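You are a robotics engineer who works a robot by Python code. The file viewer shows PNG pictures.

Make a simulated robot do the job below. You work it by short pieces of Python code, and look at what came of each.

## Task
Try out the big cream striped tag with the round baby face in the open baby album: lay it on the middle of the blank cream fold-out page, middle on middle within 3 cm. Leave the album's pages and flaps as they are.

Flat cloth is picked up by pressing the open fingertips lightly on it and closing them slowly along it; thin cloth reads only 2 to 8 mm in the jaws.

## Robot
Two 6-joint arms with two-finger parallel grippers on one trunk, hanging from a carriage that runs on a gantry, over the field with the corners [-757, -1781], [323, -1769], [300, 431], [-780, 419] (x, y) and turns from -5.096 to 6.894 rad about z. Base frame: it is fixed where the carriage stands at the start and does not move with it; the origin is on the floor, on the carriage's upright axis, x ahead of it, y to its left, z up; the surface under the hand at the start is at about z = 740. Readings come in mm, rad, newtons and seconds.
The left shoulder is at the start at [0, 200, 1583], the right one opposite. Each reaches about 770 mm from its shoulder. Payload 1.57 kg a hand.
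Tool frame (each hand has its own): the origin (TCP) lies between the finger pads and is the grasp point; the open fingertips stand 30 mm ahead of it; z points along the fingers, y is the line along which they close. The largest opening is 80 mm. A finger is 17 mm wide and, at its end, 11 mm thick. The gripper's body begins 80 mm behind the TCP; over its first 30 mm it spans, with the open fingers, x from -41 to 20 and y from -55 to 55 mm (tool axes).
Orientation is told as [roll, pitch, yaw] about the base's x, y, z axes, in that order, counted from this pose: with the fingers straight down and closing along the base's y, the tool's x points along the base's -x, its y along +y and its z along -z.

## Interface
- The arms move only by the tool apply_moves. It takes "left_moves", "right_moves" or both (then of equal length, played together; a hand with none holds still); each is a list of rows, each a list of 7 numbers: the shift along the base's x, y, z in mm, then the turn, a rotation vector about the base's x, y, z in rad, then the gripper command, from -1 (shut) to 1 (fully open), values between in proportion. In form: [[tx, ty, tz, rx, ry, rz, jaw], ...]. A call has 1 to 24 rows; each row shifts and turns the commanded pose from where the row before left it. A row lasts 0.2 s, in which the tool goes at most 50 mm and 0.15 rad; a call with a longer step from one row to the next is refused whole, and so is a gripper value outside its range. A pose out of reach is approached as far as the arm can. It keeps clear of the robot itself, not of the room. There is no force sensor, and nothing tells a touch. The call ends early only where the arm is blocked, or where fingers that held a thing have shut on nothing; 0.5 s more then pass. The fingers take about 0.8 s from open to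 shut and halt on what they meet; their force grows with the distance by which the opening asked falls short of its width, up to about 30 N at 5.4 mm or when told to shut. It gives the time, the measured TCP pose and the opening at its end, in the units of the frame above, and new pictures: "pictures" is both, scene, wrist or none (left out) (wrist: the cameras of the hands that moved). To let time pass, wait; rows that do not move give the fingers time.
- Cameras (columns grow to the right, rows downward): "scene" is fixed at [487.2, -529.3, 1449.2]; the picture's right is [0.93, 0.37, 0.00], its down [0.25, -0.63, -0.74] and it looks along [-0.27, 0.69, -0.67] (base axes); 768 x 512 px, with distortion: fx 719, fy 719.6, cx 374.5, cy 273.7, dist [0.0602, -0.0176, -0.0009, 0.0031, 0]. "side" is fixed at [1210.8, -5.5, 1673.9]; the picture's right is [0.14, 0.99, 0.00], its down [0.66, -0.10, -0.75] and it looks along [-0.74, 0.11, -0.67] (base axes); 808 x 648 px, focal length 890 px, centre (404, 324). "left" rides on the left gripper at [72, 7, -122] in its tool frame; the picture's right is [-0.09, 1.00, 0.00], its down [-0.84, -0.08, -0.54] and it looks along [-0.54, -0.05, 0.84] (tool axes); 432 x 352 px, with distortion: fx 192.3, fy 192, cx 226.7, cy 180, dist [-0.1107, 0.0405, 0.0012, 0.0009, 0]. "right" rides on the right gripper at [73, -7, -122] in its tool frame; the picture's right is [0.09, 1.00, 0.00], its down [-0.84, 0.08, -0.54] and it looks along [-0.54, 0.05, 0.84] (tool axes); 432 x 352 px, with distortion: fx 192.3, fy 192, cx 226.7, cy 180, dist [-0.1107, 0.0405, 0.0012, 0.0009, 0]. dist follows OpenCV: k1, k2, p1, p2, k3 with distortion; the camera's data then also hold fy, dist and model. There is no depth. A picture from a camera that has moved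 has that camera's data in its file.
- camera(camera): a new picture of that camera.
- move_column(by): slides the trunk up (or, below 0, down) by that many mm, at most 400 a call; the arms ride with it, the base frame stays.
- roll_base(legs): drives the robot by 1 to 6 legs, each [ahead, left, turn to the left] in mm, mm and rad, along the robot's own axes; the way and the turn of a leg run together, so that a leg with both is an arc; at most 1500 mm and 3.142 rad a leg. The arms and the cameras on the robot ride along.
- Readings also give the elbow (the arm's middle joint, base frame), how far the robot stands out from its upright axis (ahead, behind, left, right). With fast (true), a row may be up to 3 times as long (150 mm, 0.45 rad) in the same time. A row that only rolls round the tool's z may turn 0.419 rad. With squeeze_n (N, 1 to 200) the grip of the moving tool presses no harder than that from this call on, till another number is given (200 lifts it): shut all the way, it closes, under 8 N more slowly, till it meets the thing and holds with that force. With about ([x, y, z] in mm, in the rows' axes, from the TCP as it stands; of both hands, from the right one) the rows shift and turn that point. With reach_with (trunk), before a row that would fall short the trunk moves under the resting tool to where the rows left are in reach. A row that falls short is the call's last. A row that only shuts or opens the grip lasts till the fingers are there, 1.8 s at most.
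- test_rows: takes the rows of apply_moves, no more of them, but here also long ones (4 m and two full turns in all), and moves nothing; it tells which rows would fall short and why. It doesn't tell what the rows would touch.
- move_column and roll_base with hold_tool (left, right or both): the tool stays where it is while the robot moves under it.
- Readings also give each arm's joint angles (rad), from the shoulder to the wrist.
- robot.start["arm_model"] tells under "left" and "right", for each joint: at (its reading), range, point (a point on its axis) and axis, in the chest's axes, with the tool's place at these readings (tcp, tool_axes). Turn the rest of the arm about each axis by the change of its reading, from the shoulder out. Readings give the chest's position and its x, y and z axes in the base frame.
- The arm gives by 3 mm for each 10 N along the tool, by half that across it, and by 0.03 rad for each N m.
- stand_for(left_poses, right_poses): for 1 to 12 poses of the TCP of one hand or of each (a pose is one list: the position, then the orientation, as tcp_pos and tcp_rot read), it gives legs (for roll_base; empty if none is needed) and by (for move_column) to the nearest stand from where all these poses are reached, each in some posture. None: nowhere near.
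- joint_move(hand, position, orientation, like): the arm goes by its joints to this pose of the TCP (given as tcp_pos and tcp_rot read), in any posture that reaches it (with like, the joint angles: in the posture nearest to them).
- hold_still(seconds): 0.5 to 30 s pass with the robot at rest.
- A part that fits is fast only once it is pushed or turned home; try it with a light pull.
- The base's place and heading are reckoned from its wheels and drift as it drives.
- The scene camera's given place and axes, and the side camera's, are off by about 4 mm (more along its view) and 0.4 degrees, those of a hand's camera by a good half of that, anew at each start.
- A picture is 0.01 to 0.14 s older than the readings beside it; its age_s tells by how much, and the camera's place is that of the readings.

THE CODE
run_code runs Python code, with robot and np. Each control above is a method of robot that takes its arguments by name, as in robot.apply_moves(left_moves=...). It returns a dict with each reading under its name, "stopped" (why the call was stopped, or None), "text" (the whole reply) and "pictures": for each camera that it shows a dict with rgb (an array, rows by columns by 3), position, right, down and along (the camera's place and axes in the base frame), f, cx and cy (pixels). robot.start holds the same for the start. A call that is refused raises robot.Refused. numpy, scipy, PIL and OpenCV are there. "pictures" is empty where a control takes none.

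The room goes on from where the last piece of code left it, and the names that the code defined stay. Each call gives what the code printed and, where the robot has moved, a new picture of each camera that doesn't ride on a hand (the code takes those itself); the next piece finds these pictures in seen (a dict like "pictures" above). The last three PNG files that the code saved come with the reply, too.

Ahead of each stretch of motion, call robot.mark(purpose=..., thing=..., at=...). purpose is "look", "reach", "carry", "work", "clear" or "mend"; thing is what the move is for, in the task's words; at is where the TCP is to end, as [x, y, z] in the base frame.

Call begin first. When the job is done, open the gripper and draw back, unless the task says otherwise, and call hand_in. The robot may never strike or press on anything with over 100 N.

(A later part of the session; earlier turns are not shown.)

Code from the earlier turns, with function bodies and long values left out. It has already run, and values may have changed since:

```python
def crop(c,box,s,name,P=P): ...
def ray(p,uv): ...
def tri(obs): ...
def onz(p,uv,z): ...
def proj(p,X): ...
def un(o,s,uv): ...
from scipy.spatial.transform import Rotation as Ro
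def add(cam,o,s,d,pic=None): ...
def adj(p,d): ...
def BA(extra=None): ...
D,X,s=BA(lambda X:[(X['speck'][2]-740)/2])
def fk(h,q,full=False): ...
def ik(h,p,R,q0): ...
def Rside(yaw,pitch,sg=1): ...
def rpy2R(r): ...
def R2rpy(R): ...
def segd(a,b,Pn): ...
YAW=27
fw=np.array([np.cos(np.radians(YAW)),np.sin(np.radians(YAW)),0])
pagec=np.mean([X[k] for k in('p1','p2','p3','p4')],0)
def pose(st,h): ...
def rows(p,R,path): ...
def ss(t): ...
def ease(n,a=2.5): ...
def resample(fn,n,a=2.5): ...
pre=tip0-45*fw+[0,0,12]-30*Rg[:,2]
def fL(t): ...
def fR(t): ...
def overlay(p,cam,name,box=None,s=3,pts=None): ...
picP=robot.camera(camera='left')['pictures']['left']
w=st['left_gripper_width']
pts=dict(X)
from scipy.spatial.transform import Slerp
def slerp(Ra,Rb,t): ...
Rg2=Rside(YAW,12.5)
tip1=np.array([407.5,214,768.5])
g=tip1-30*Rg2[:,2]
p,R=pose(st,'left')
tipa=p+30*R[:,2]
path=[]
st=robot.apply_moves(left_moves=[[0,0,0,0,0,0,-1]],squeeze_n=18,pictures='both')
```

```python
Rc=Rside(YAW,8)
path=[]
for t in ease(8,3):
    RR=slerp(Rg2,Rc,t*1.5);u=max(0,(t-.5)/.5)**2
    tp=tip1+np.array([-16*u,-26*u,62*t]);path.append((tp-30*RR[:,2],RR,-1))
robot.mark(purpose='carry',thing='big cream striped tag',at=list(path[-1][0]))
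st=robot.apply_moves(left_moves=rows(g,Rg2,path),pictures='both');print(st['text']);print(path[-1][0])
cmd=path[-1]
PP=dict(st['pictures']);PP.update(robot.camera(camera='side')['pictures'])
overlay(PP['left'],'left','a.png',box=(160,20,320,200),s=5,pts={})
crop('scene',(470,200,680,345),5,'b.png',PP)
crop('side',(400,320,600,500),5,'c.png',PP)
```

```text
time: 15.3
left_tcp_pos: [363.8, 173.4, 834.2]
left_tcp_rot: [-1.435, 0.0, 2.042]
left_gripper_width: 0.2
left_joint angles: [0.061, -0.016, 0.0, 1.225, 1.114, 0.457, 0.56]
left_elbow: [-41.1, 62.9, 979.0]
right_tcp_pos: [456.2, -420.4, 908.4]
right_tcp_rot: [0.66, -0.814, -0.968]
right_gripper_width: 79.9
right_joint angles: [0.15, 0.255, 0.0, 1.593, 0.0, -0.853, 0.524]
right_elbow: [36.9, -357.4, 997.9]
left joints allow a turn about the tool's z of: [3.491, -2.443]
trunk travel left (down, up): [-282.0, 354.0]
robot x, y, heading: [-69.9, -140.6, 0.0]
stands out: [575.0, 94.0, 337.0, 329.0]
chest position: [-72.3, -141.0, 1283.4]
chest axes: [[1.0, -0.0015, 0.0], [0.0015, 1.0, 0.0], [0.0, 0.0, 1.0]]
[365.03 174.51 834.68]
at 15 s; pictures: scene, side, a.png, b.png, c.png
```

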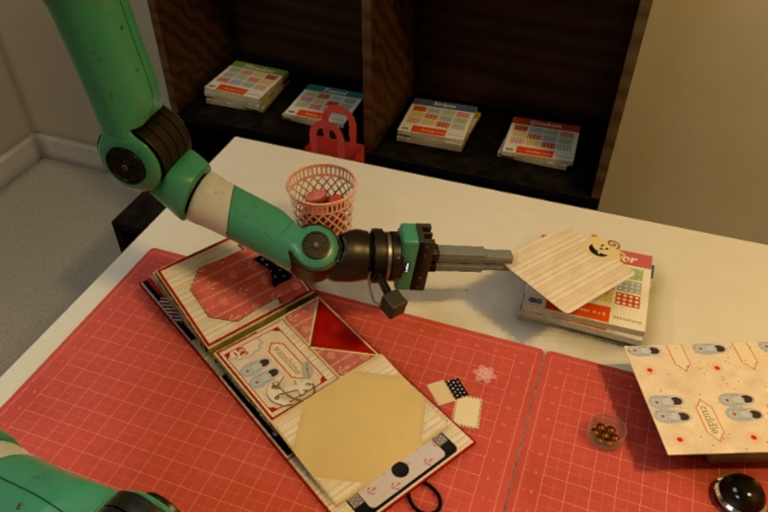

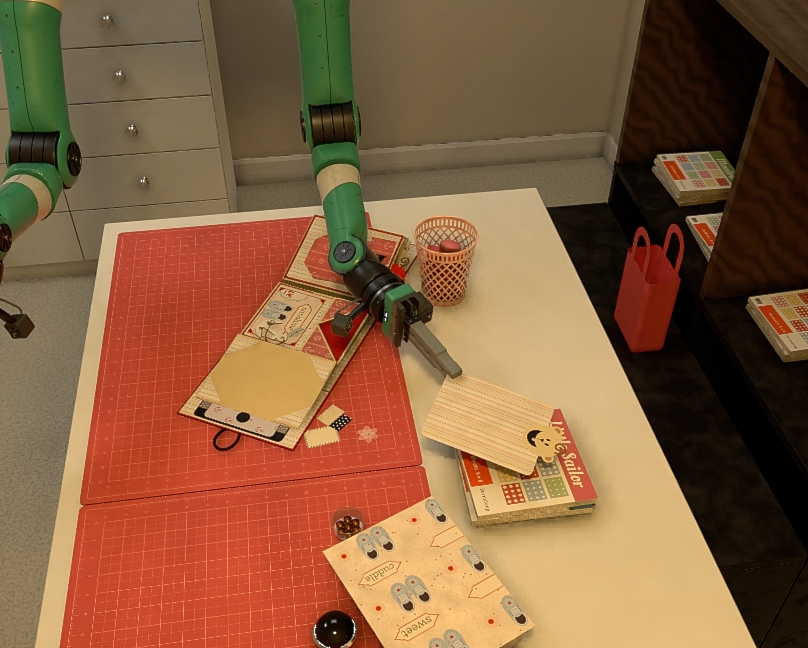

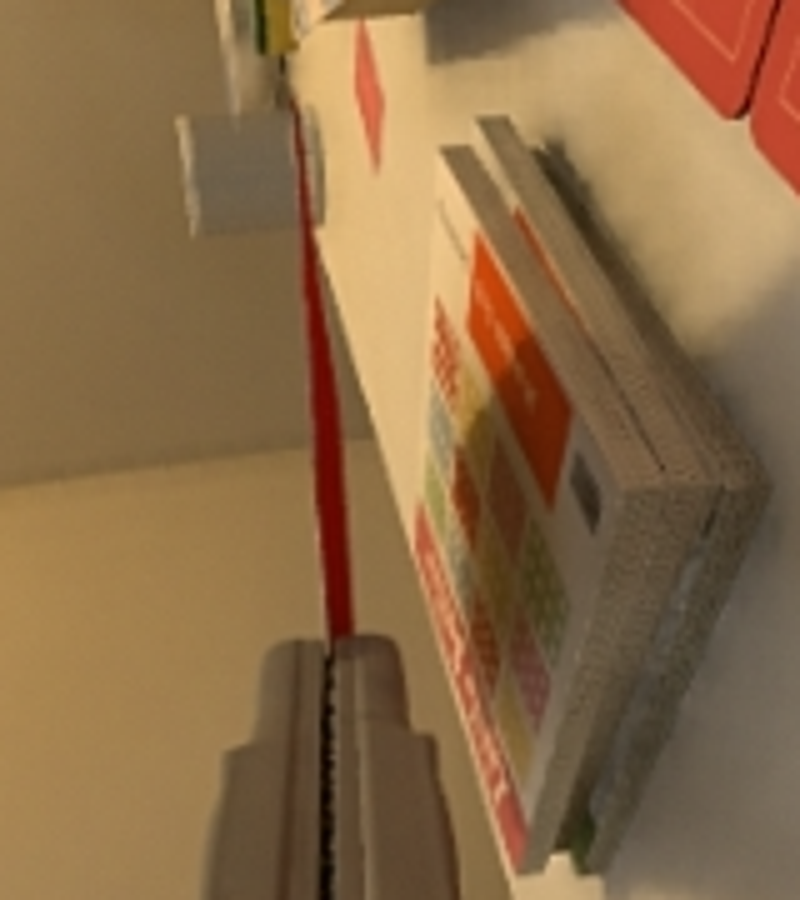

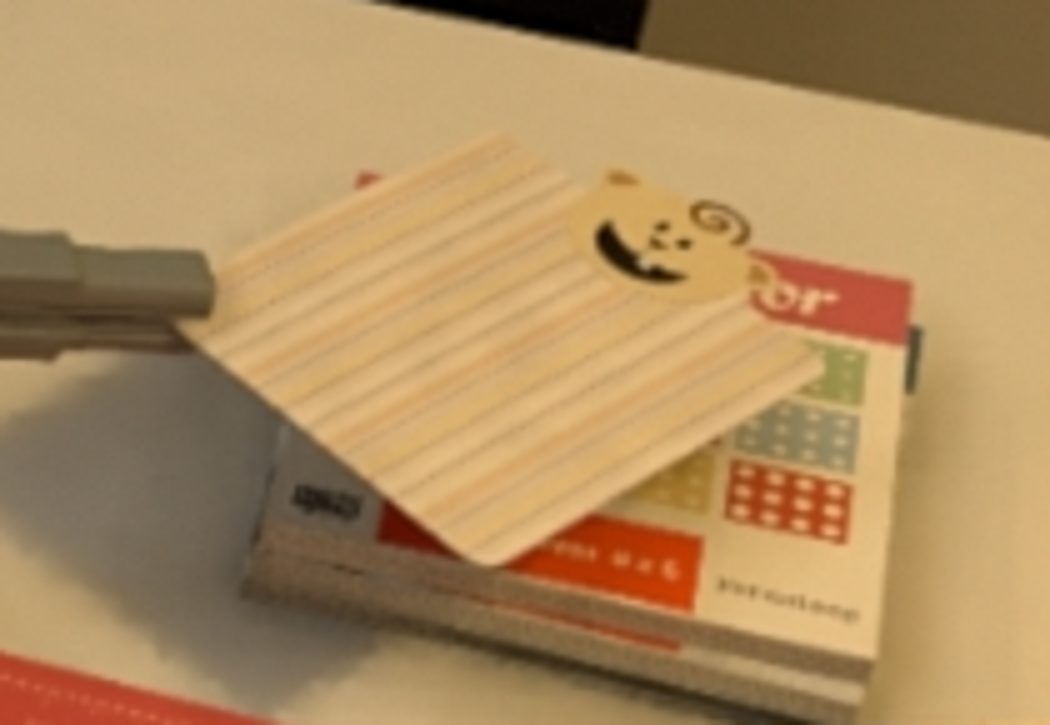

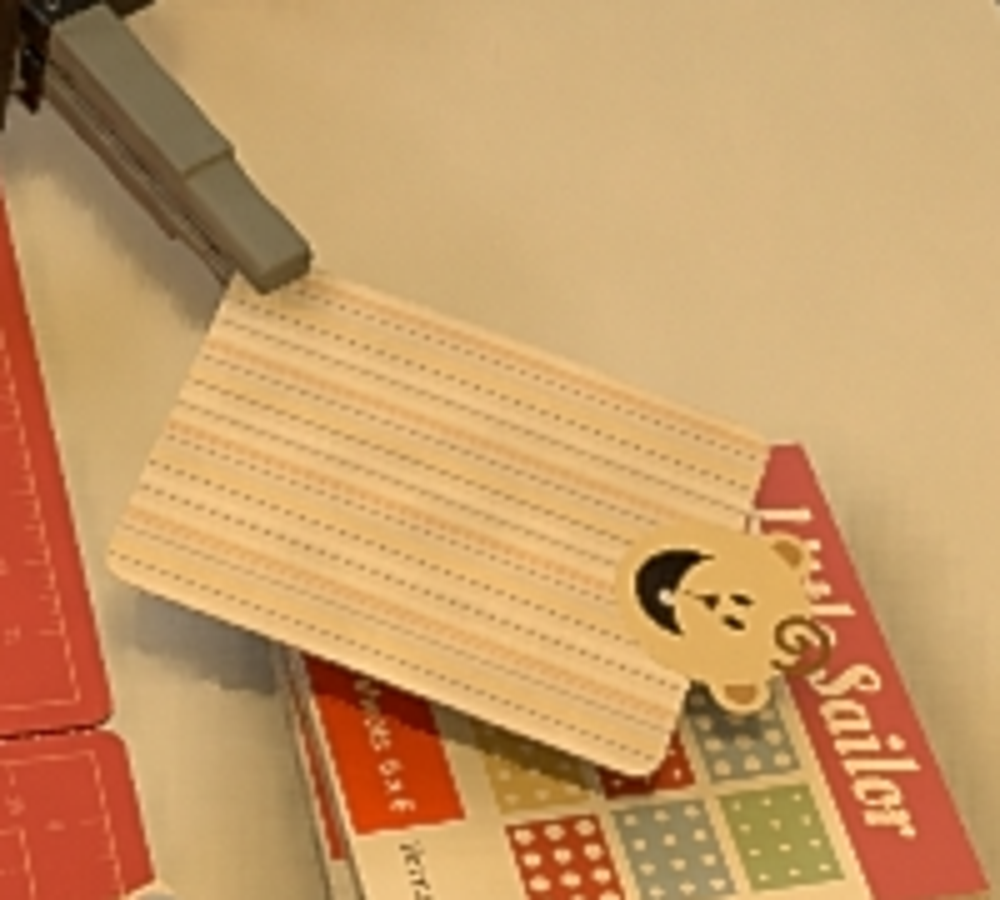

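```python
qs,qd=adj(PP['scene'],D['scene']),adj(PP['side'],D['side'])
a={'B':(490,575),'C':(830,362),'D':(497,128),'eye':(661,230)};b={'B':(100,572),'C':(653,783),'D':(775,433),'eye':(740,601)}
H={k:tri([(qs,un((470,200),5,a[k])),(qd,un((400,320),5,b[k]))])[0] for k in a}
p,R=pose(st,'left')
for k in H: print(k,H[k],R.T@(H[k]-p))
def frame(u,v):
    v=v/np.linalg.norm(v);u=u/np.linalg.norm(u);n=np.cross(u,v);U,_,Vt=np.linalg.svd(np.stack([u,v,n],1));return U@Vt
Ft=R.T@frame(H['C']-H['D'],H['C']-H['B']);ct=R.T@((H['B']+H['D'])/2-p)
Fp=frame(X['p4']+X['p3']-X['p1']-X['p2'],X['p2']+X['p3']-X['p1']-X['p4'])
print(Ft,ct,Fp)
Rflat=Fp@Ft.T
Rp=Rflat@Ro.from_rotvec([-np.radians(6),0,0]).as_matrix()
print('pitch',np.degrees(np.arcsin(-Rflat[2,2])),np.degrees(np.arcsin(-Rp[2,2])),'yaw',np.degrees(np.arctan2(Rp[1,2],Rp[0,2])),'xz',Rp[2,0])
pc=pagec+[0,0,.7];n=Fp[:,2]
tgt=pc-3*Fp[:,1]+1.5*Fp[:,0]
pp=tgt-Rp@ct
hC=(pp+Rp@(R.T@(H['C']-p))-pc)@n
pp=pp+n*(1-hC)
print('place',pp,'tip',pp+30*Rp[:,2],'tip h',(pp+30*Rp[:,2]-pc)@n,[(k,round((pp+Rp@(R.T@(H[k]-p))-pc)@n,1)) for k in H])
print('body',[(pp+Rp@np.array(v))[2].round(1) for v in [(20,42,-80),(-20,42,-80),(25,42,-110),(90,25,-115),(0,42,-225)]])
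```

```text
B [475.47 122.34 821.49] [96.19  2.26 77.34]
C [544.33 250.61 802.29] [ 13.16   5.09 198.42]
D [445.65 306.84 813.14] [-81.74   2.79 135.13]
eye [494.91 285.05 806.94] [-39.97   4.34 169.66]
[[ 0.83 -0.56  0.01]
 [ 0.02  0.02 -1.  ]
 [ 0.56  0.83  0.03]] [  7.22   2.53 106.24] [[ 0.86  0.5   0.11]
 [-0.49  0.87 -0.05]
 [-0.12 -0.01  0.99]]
pitch 2.679887853165875 8.658835805053883 yaw 26.736527307604494 xz -0.0832477805278076
place [ 186.15 -115.    784.52] tip [ 212.64 -101.66  780.01] tip h 19.003282654527705 [('B', np.float64(13.7)), ('C', np.float64(1.0)), ('D', np.float64(7.6)), ('eye', np.float64(3.7))]
body [np.float64(753.5), np.float64(756.9), np.float64(757.6), np.float64(769.7), np.float64(777.0)]
at 15 s; pictures: none, as the robot has not moved
```

```python
t0=cmd[0]+30*cmd[1][:,2];t3=pp+30*Rp[:,2]+[.6,.6,.5]
t1=t0+(t3-t0)*.55;t1[2]=838;t2=t3+[0,0,52]
ts=np.linspace(0,1,300)[:,None];Bz=(1-ts)**3*t0+3*(1-ts)**2*ts*t1+3*(1-ts)*ts**2*t2+ts**3*t3
c=np.r_[0,np.cumsum(np.linalg.norm(np.diff(Bz,axis=0),axis=1))]
N=18;v=np.minimum(1,np.minimum(np.arange(1,N+1)/3,np.arange(N,0,-1)/7));sN=np.cumsum(v)/v.sum()
path=[]
for s_ in sN:
    tp=np.array([np.interp(s_*c[-1],c,Bz[:,i]) for i in range(3)]);RR=slerp(cmd[1],Rp,s_*1.1)
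    path.append((tp-30*RR[:,2],RR,-1))
print(np.array([q_[0]+30*q_[1][:,2] for q_ in path]))
L=rows(cmd[0],cmd[1],path)
t=robot.test_rows(left_moves=L)['text'];print(t)
if 'every row is in reach' in t:
    robot.mark(purpose='carry',thing='big cream striped tag',at=list(path[-1][0]))
    st=robot.apply_moves(left_moves=L,pictures='both');print(st['text']);cmd=path[-1];print(cmd[0],R2rpy(cmd[1]))
    PP=dict(st['pictures']);PP.update(robot.camera(camera='side')['pictures'])
    overlay(PP['left'],'left','a.png',box=(160,10,320,210),s=5,pts={})
    crop('scene',(250,330,500,512),4,'b.png',PP)
    crop('side',(165,290,385,470),5,'c.png',PP)
```

```text
[[ 387.02  180.74  830.83]
 [ 378.07  166.22  831.45]
 [ 364.64  144.44  832.23]
 [ 351.2   122.65  832.81]
 [ 337.76  100.86  833.14]
 [ 324.32   79.07  833.19]
 [ 310.89   57.28  832.88]
 [ 297.45   35.5   832.14]
 [ 284.03   13.74  830.84]
 [ 270.64   -7.99  828.82]
 [ 257.29  -29.62  825.79]
 [ 244.07  -51.07  821.27]
 [ 232.96  -69.08  815.49]
 [ 224.14  -83.39  808.34]
 [ 217.89  -93.51  799.9 ]
 [ 214.49  -99.03  791.12]
 [ 213.38 -100.84  784.15]
 [ 213.24 -101.06  780.51]]
every row is in reach
time: 19.5
left_tcp_pos: [187.1, -115.7, 785.2]
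left_tcp_rot: [-1.419, -0.081, 2.024]
left_gripper_width: 0.2
left_joint angles: [-1.358, 0.394, 0.0, 0.344, 1.861, 1.627, 0.78]
left_elbow: [-38.7, -85.9, 1015.5]
right_tcp_pos: [456.2, -420.6, 908.4]
right_tcp_rot: [0.658, -0.814, -0.968]
right_gripper_width: 79.9
right_joint angles: [0.15, 0.255, 0.0, 1.593, 0.0, -0.852, 0.524]
right_elbow: [36.9, -357.4, 997.9]
left joints allow a turn about the tool's z of: [3.84, -2.269]
trunk travel left (down, up): [-282.0, 354.0]
robot x, y, heading: [-69.9, -140.6, 0.0]
stands out: [575.0, 94.0, 277.0, 330.0]
chest position: [-72.3, -141.2, 1283.4]
chest axes: [[1.0, -0.0015, 0.0], [0.0015, 1.0, -0.0001], [0.0, 0.0001, 1.0]]
[ 186.75 -114.4   785.02] [-1.42 -0.08  2.02]
at 20 s; pictures: scene, side, a.png, b.png, c.png
```

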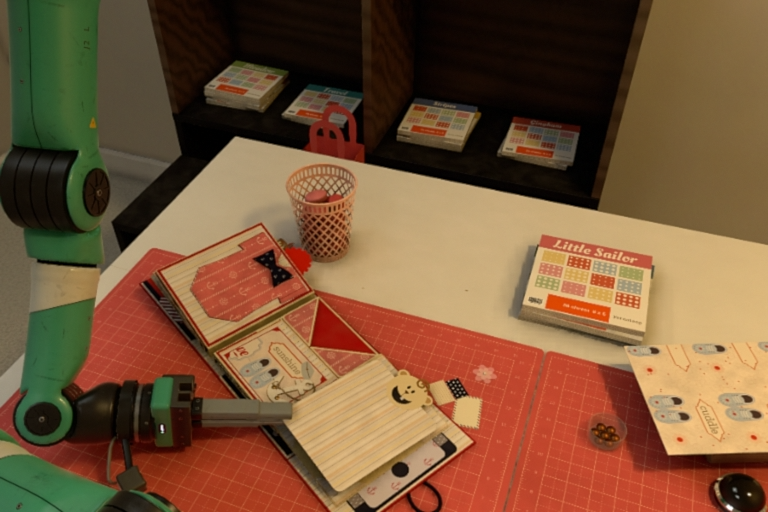

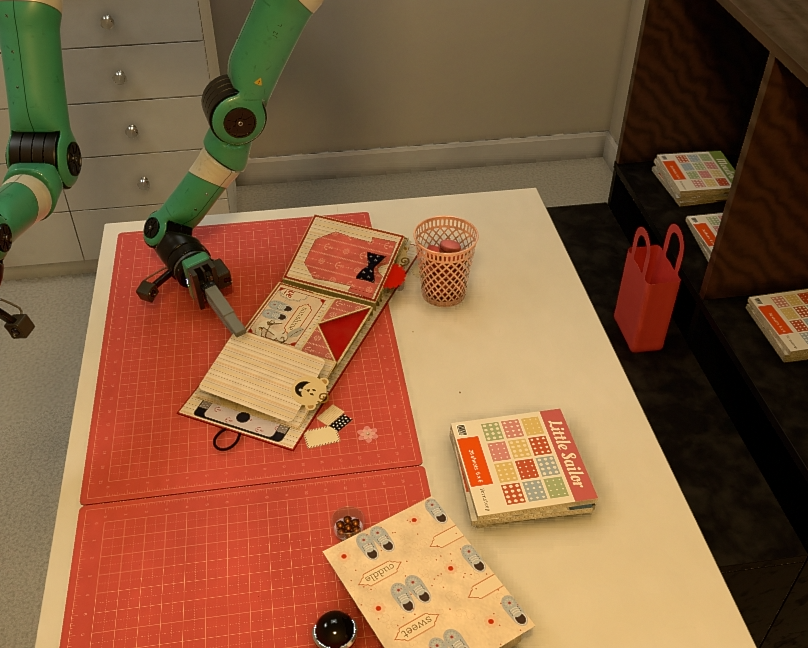

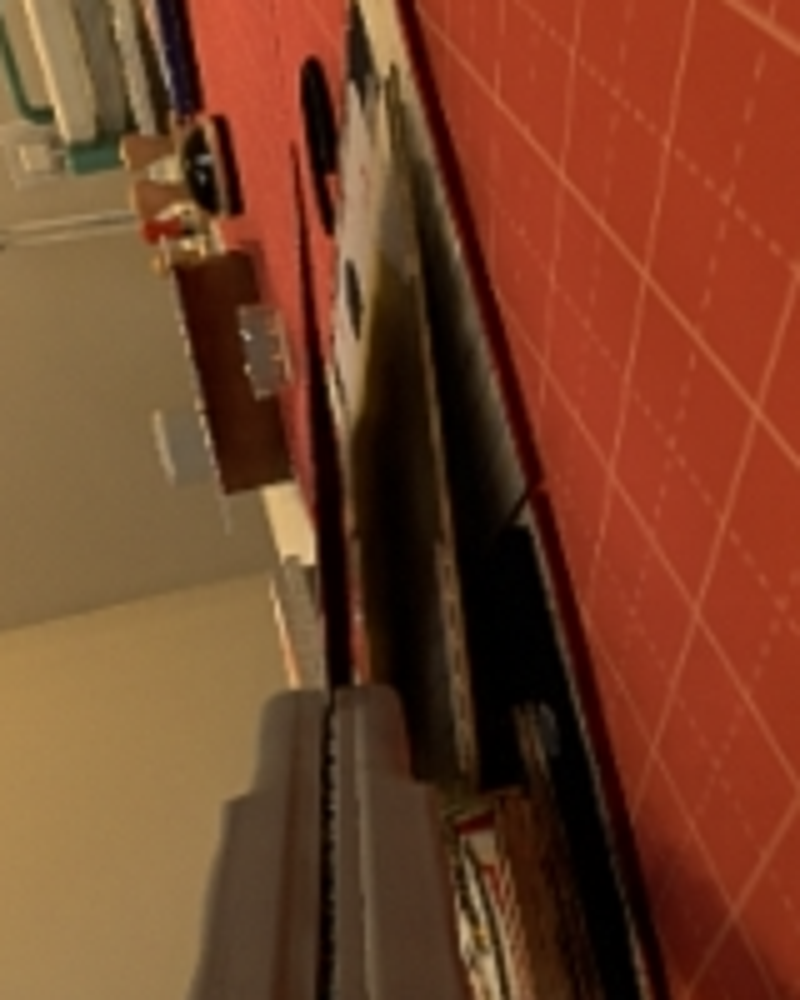

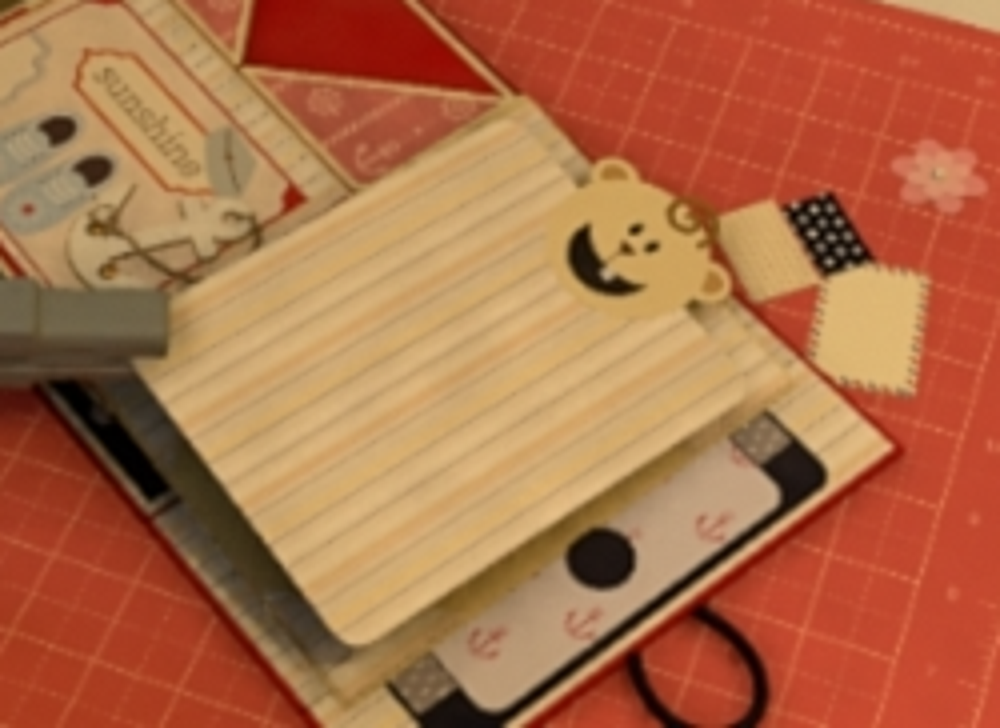

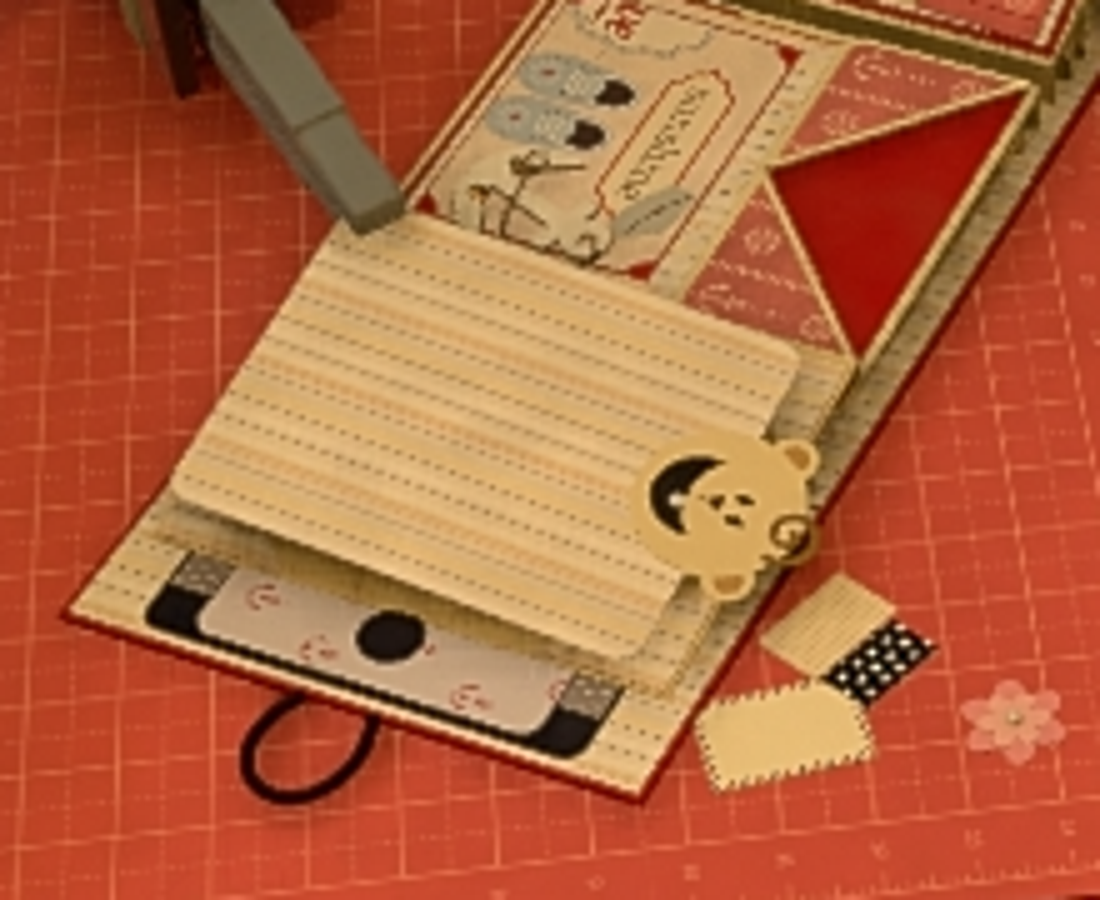

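```python
lp=np.array([0,7,30.]);l0=cmd[0]+cmd[1]@lp
Rr_=Rside(YAW,36)
path=[(cmd[0],cmd[1],-.65)]
for tr,back,up in [(.12,0,.8),(.34,.5,1.2),(.58,2,1.4),(.8,5,1.4),(.94,10,1.4),(1,17,1.4),(1,25,1.6),(1,33,2),(1,38,3)]:
    RR=slerp(cmd[1],Rr_,tr);path.append((l0-back*fw+[0,0,up]-RR@lp,RR,-.65))
L=rows(cmd[0],cmd[1],path);L[0]=[0,0,0,0,0,0,-.65];print(l0,np.array(L))
t=robot.test_rows(left_moves=L)['text'];print(t)
if 'every row is in reach' in t:
    robot.mark(purpose='clear',thing='big cream striped tag',at=list(path[-1][0]))
    st=robot.apply_moves(left_moves=L,pictures='both');print(st['text']);cmd=path[-1];print(cmd[0],R2rpy(cmd[1]))
    PP=dict(st['pictures']);PP.update(robot.camera(camera='side')['pictures'])
    overlay(PP['left'],'left','a.png',box=(110,10,310,210),s=5,pts={})
    crop('scene',(250,330,500,512),4,'b.png',PP)
    crop('side',(165,290,385,470),5,'c.png',PP)
```

```text
[ 212.04 -101.    773.61] [[ 0.    0.    0.    0.    0.    0.   -0.65]
 [ 0.63  0.31  2.42 -0.03  0.05  0.   -0.65]
 [ 0.9   0.49  3.26 -0.06  0.09  0.01 -0.65]
 [ 0.39  0.31  3.12 -0.07  0.09  0.01 -0.65]
 [-0.86 -0.27  2.46 -0.06  0.09  0.01 -0.65]
 [-3.2  -1.49  1.44 -0.04  0.05  0.01 -0.65]
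 [-5.68 -2.82  0.59 -0.02  0.02  0.   -0.65]
 [-7.13 -3.63  0.2   0.    0.    0.   -0.65]
 [-7.13 -3.63  0.4   0.    0.    0.   -0.65]
 [-4.46 -2.27  1.    0.    0.    0.   -0.65]]
every row is in reach
time: 22.3
left_tcp_pos: [160.2, -127.8, 801.7]
left_tcp_rot: [-0.944, 0.001, 2.038]
left_gripper_width: 14.3
left_joint angles: [-1.319, 0.038, 0.0, 1.468, 2.217, 1.707, 0.183]
left_elbow: [-58.9, 13.7, 982.4]
right_tcp_pos: [456.2, -420.4, 908.3]
right_tcp_rot: [0.658, -0.814, -0.968]
right_gripper_width: 79.9
right_joint angles: [0.15, 0.255, 0.0, 1.593, 0.0, -0.853, 0.524]
right_elbow: [36.9, -357.4, 997.9]
left joints allow a turn about the tool's z of: [3.142, -2.793]
trunk travel left (down, up): [-282.0, 354.0]
robot x, y, heading: [-69.9, -140.6, 0.0]
stands out: [575.0, 94.0, 276.0, 329.0]
chest position: [-72.3, -141.0, 1283.4]
chest axes: [[1.0, -0.0015, 0.0], [0.0015, 1.0, 0.0], [0.0, 0.0, 1.0]]
[ 160.22 -127.41  799.91] [-0.94  0.    2.04]
at 22 s; pictures: scene, side, a.png, b.png, c.png
```

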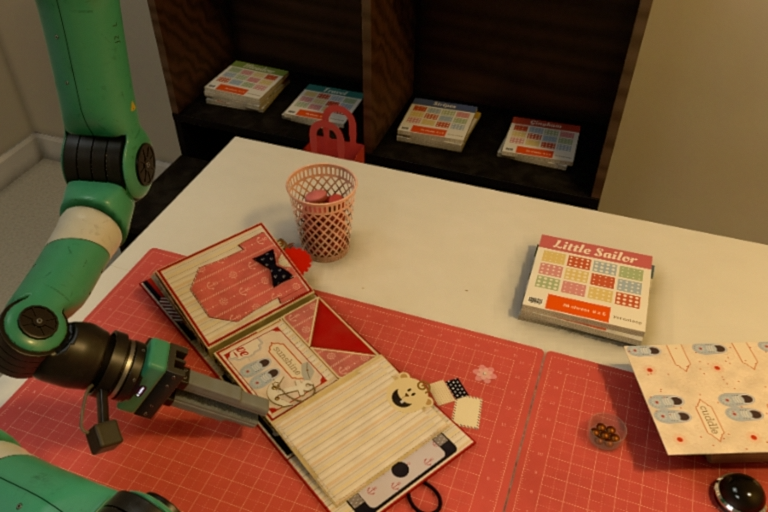

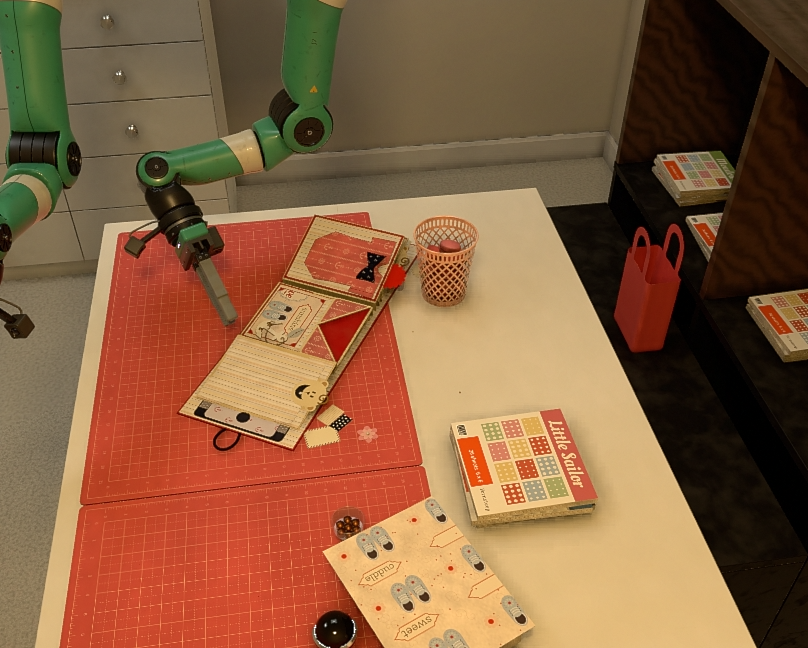

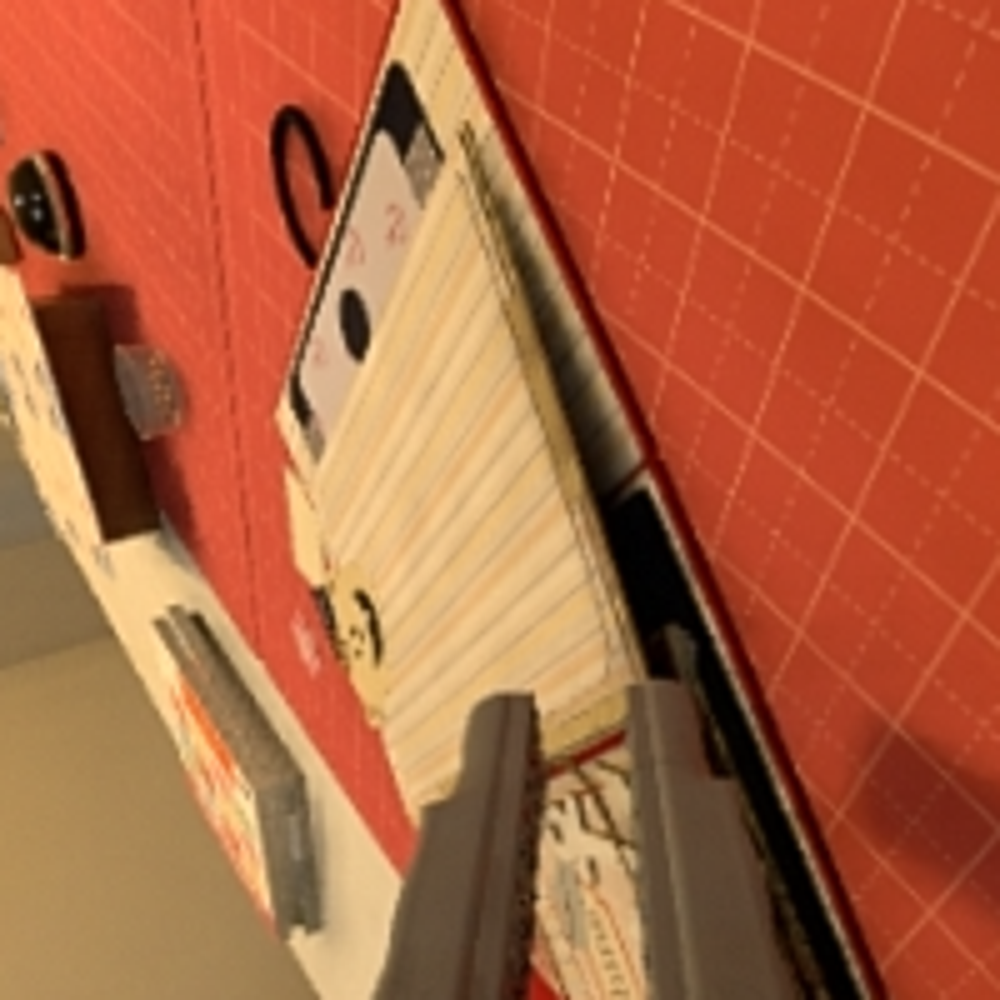

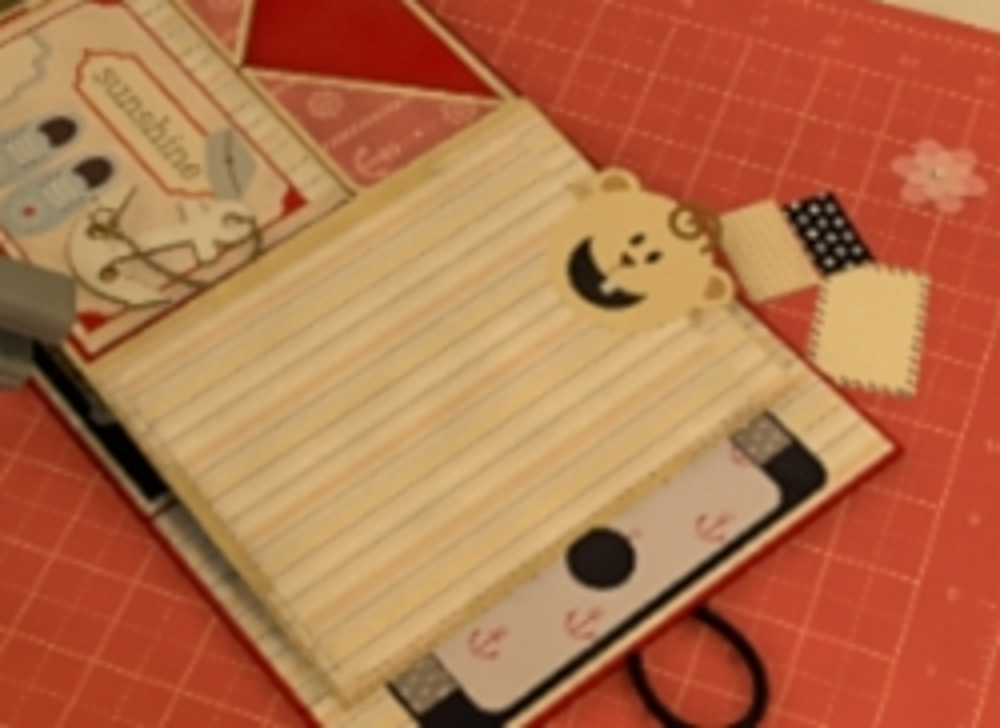

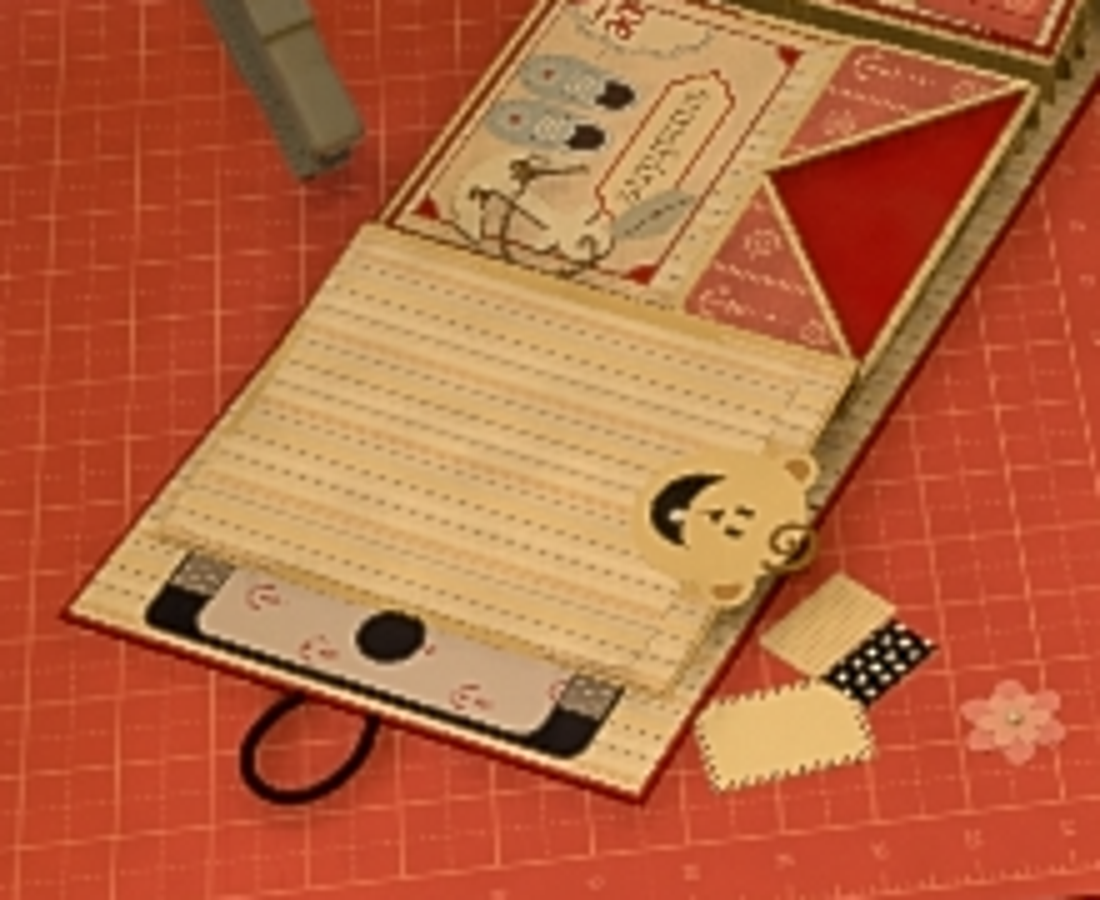

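```python
Ra=Rside(YAW,26)
path=[(cmd[0]+t*(-45*fw+[0,0,105]),slerp(cmd[1],Ra,t),-.65+1.65*float(np.clip((t-.25)/.7,0,1))) for t in ease(7,2.5)]
L=rows(cmd[0],cmd[1],path)
for l in L: l[6]=min(1,l[6])
t=robot.test_rows(left_moves=L)['text'];print(t)
if 'every row is in reach' in t:
    robot.mark(purpose='clear',thing='big cream striped tag',at=list(path[-1][0]))
    st=robot.apply_moves(left_moves=L,pictures='both');print(st['text']);cmd=path[-1]
    PE=dict(st['pictures']);PE.update(robot.camera(camera='side')['pictures'])
    e=tri([(qs,un((250,330),4,(639,242))),(qd,un((165,290),5,(743,515)))])[0]
    F0=frame(X['B']+X['C']-X['A']-X['D'],X['D']+X['C']-X['A']-X['B'])
    now={k:e+Fp@F0.T@(X[k]-X['eye']) for k in 'ABCD'}
    cen=np.mean(list(now.values()),0);print('eye',e,'centre',cen,'offset in page axes',Fp.T@(cen-pagec))
    now.update({k:X[k] for k in('p1','p2','p3','p4','L1','L2','cc')})
    overlay(PE['scene'],'scene','a.png',box=(130,210,500,512),s=3,pts=now)
    overlay(PE['left'],'left','b.png',s=3,pts={})
```

```text
left hand would fall short: row 6, 7 (row 6: joint 5 at its end (1 is at the shoulder); short by 8.0 mm and 0.017 rad; the last pose is in reach with the trunk moved by 50.0 mm; with reach_with the robot looks for a place from which the rows are in reach)
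at 22 s; pictures: scene, side
```

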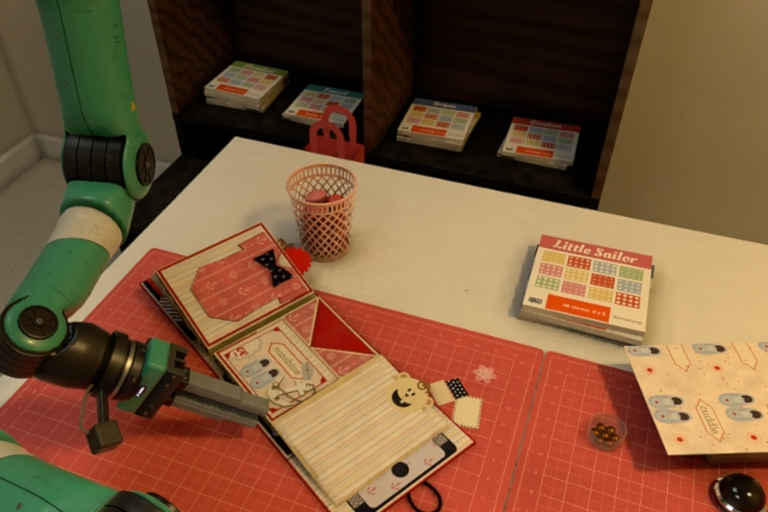

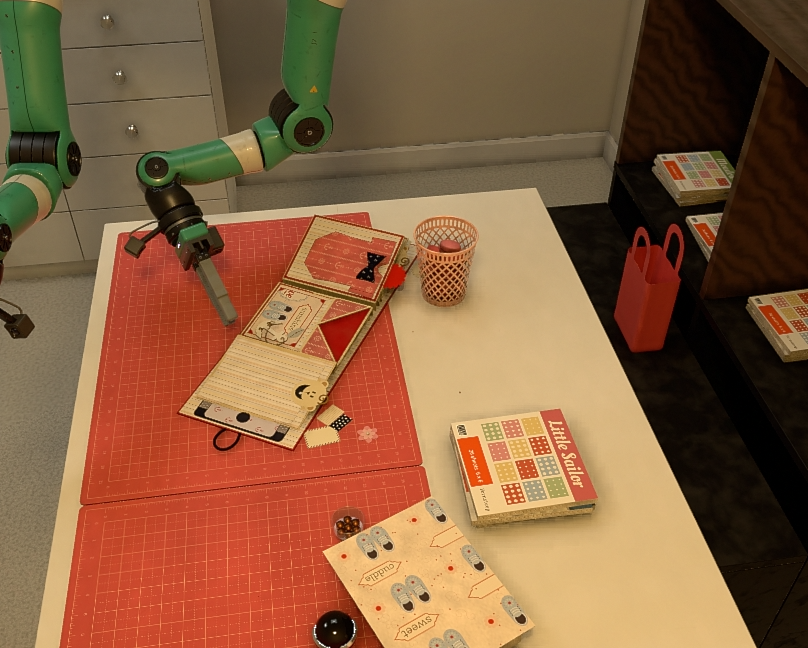

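```python
Ra=Rside(15,24)
path=[(cmd[0]+t*np.array([-32,-28,115]),slerp(cmd[1],Ra,t),-.65+1.65*float(np.clip((t-.25)/.7,0,1))) for t in ease(7,2.5)]
L=rows(cmd[0],cmd[1],path)
for l in L: l[6]=min(1,l[6])
t=robot.test_rows(left_moves=L)['text'];print(t)
if 'every row is in reach' in t:
    robot.mark(purpose='clear',thing='big cream striped tag',at=list(path[-1][0]))
    st=robot.apply_moves(left_moves=L,pictures='both');print(st['text']);cmd=path[-1]
    PE=dict(st['pictures']);PE.update(robot.camera(camera='side')['pictures'])
    e=tri([(qs,un((250,330),4,(639,242))),(qd,un((165,290),5,(743,515)))])[0]
    F0=frame(X['B']+X['C']-X['A']-X['D'],X['D']+X['C']-X['A']-X['B'])
    now={k:e+Fp@F0.T@(X[k]-X['eye']) for k in 'ABCD'}
    cen=np.mean(list(now.values()),0);print('eye',e,'centre',cen,'offset in page axes',Fp.T@(cen-pagec))
    now.update({k:X[k] for k in('p1','p2','p3','p4','L1','L2','cc')});now['e']=e
    overlay(PE['scene'],'scene','a.png',box=(130,210,500,512),s=3,pts=now)
    overlay(PE['left'],'left','b.png',s=3,pts={})
```

```text
every row is in reach
time: 24.1
left_tcp_pos: [128.9, -156.4, 915.4]
left_tcp_rot: [-1.151, 0.002, 1.831]
left_gripper_width: 79.7
left_joint angles: [-1.567, -0.007, 0.0, 1.834, 1.932, 1.906, -0.138]
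left_elbow: [-72.1, 27.9, 979.2]
right_tcp_pos: [456.2, -420.4, 908.3]
right_tcp_rot: [0.658, -0.814, -0.968]
right_gripper_width: 79.9
right_joint angles: [0.15, 0.255, 0.0, 1.593, 0.0, -0.853, 0.524]
right_elbow: [36.9, -357.4, 997.9]
left joints allow a turn about the tool's z of: [2.793, -3.142]
trunk travel left (down, up): [-282.0, 354.0]
robot x, y, heading: [-69.9, -140.6, 0.0]
stands out: [575.0, 94.0, 263.0, 329.0]
chest position: [-72.3, -141.1, 1283.4]
chest axes: [[1.0, -0.0015, 0.0], [0.0015, 1.0, 0.0], [0.0, 0.0, 1.0]]
eye [319.99  -5.44 755.49] centre [283.22 -75.32 755.29] offset in page axes [ 3.62 -3.59  1.36]
at 24 s; pictures: scene, side, a.png, b.png
```

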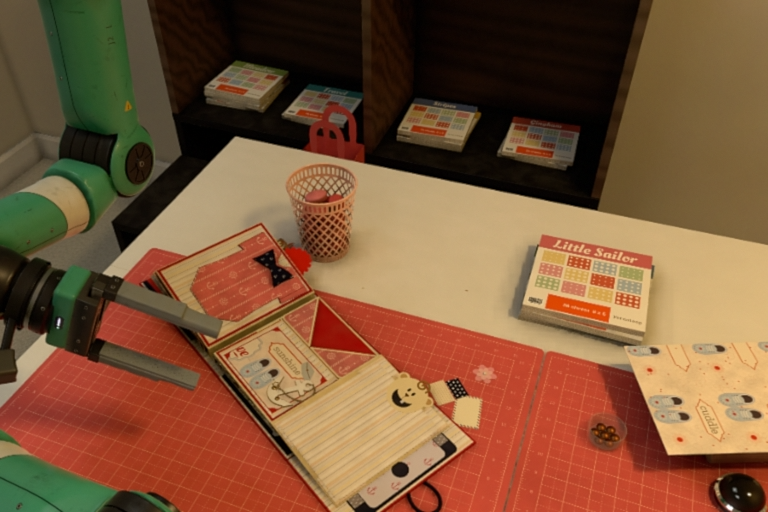

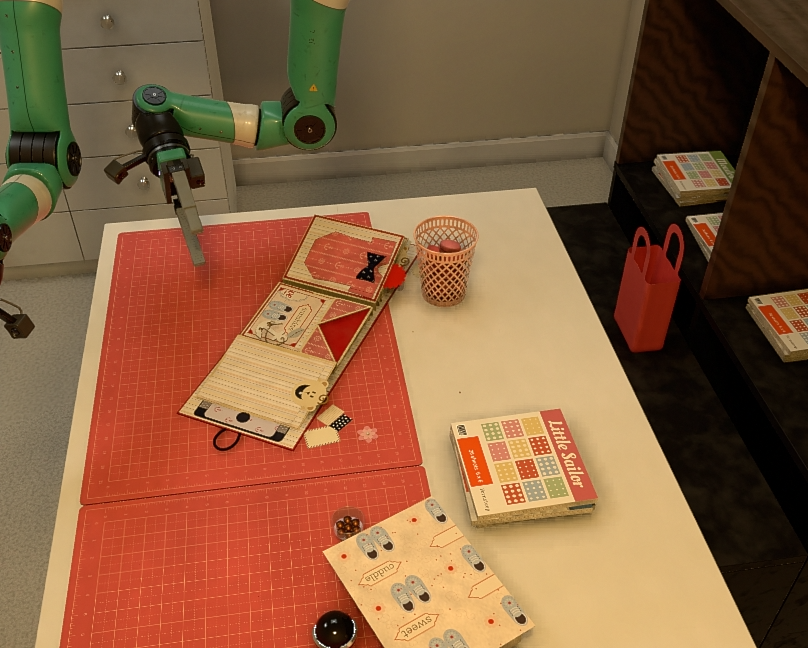

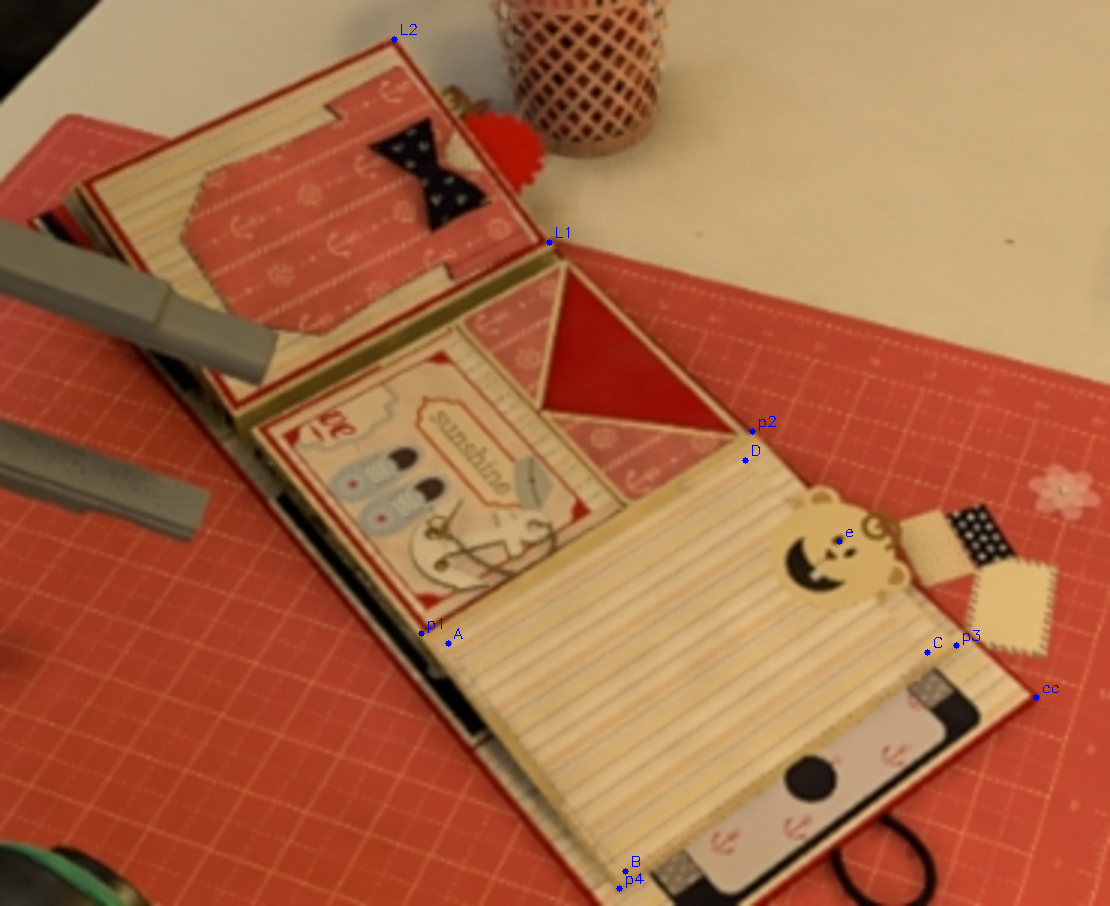

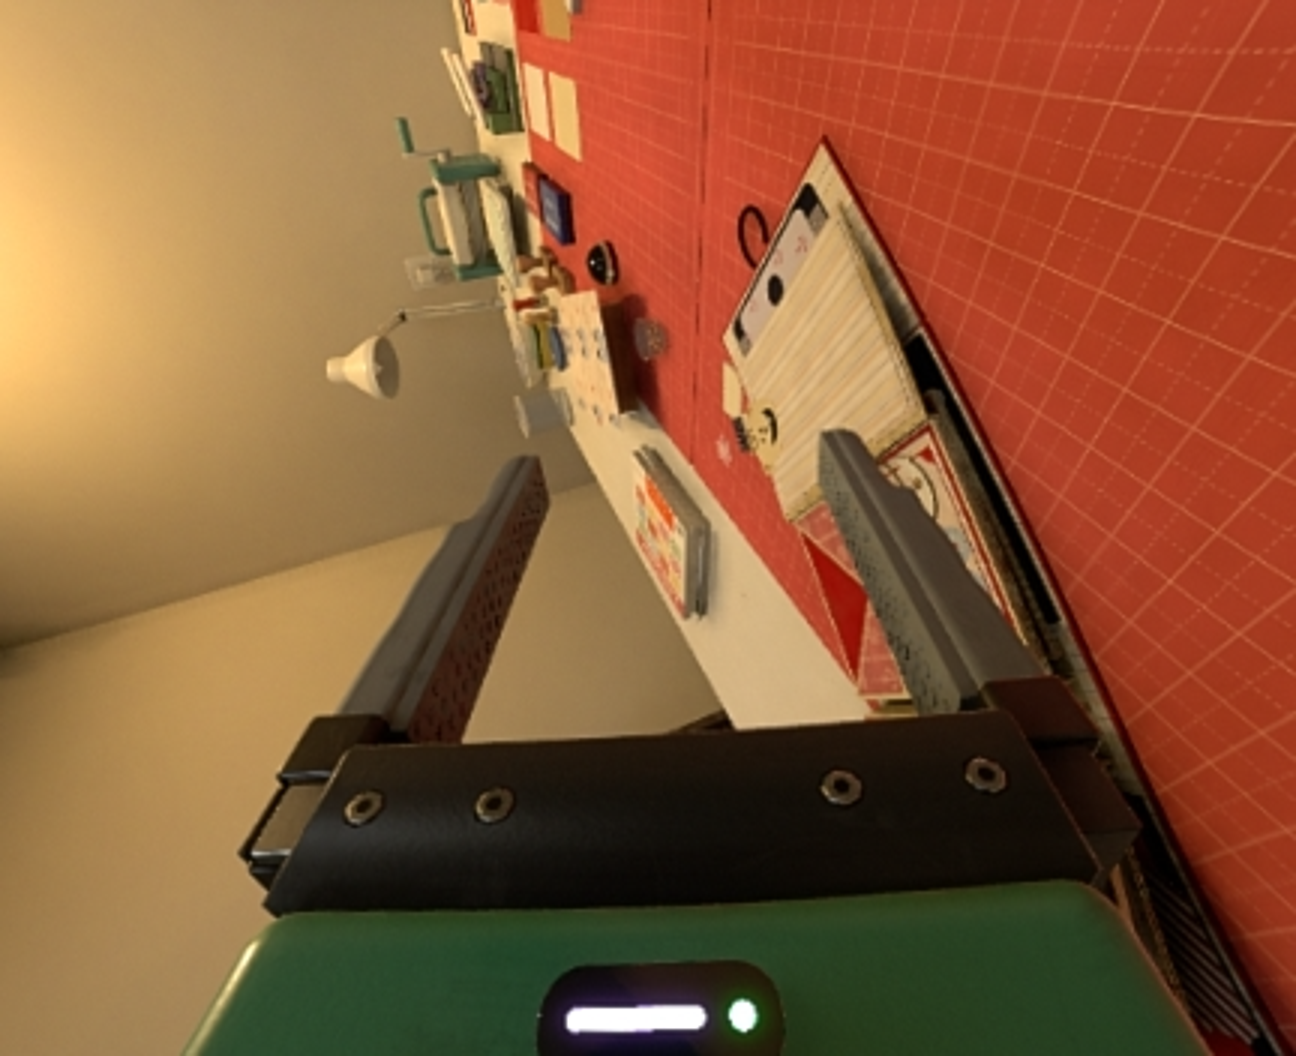

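Request:
hand_in()

```text
Handed in.
```

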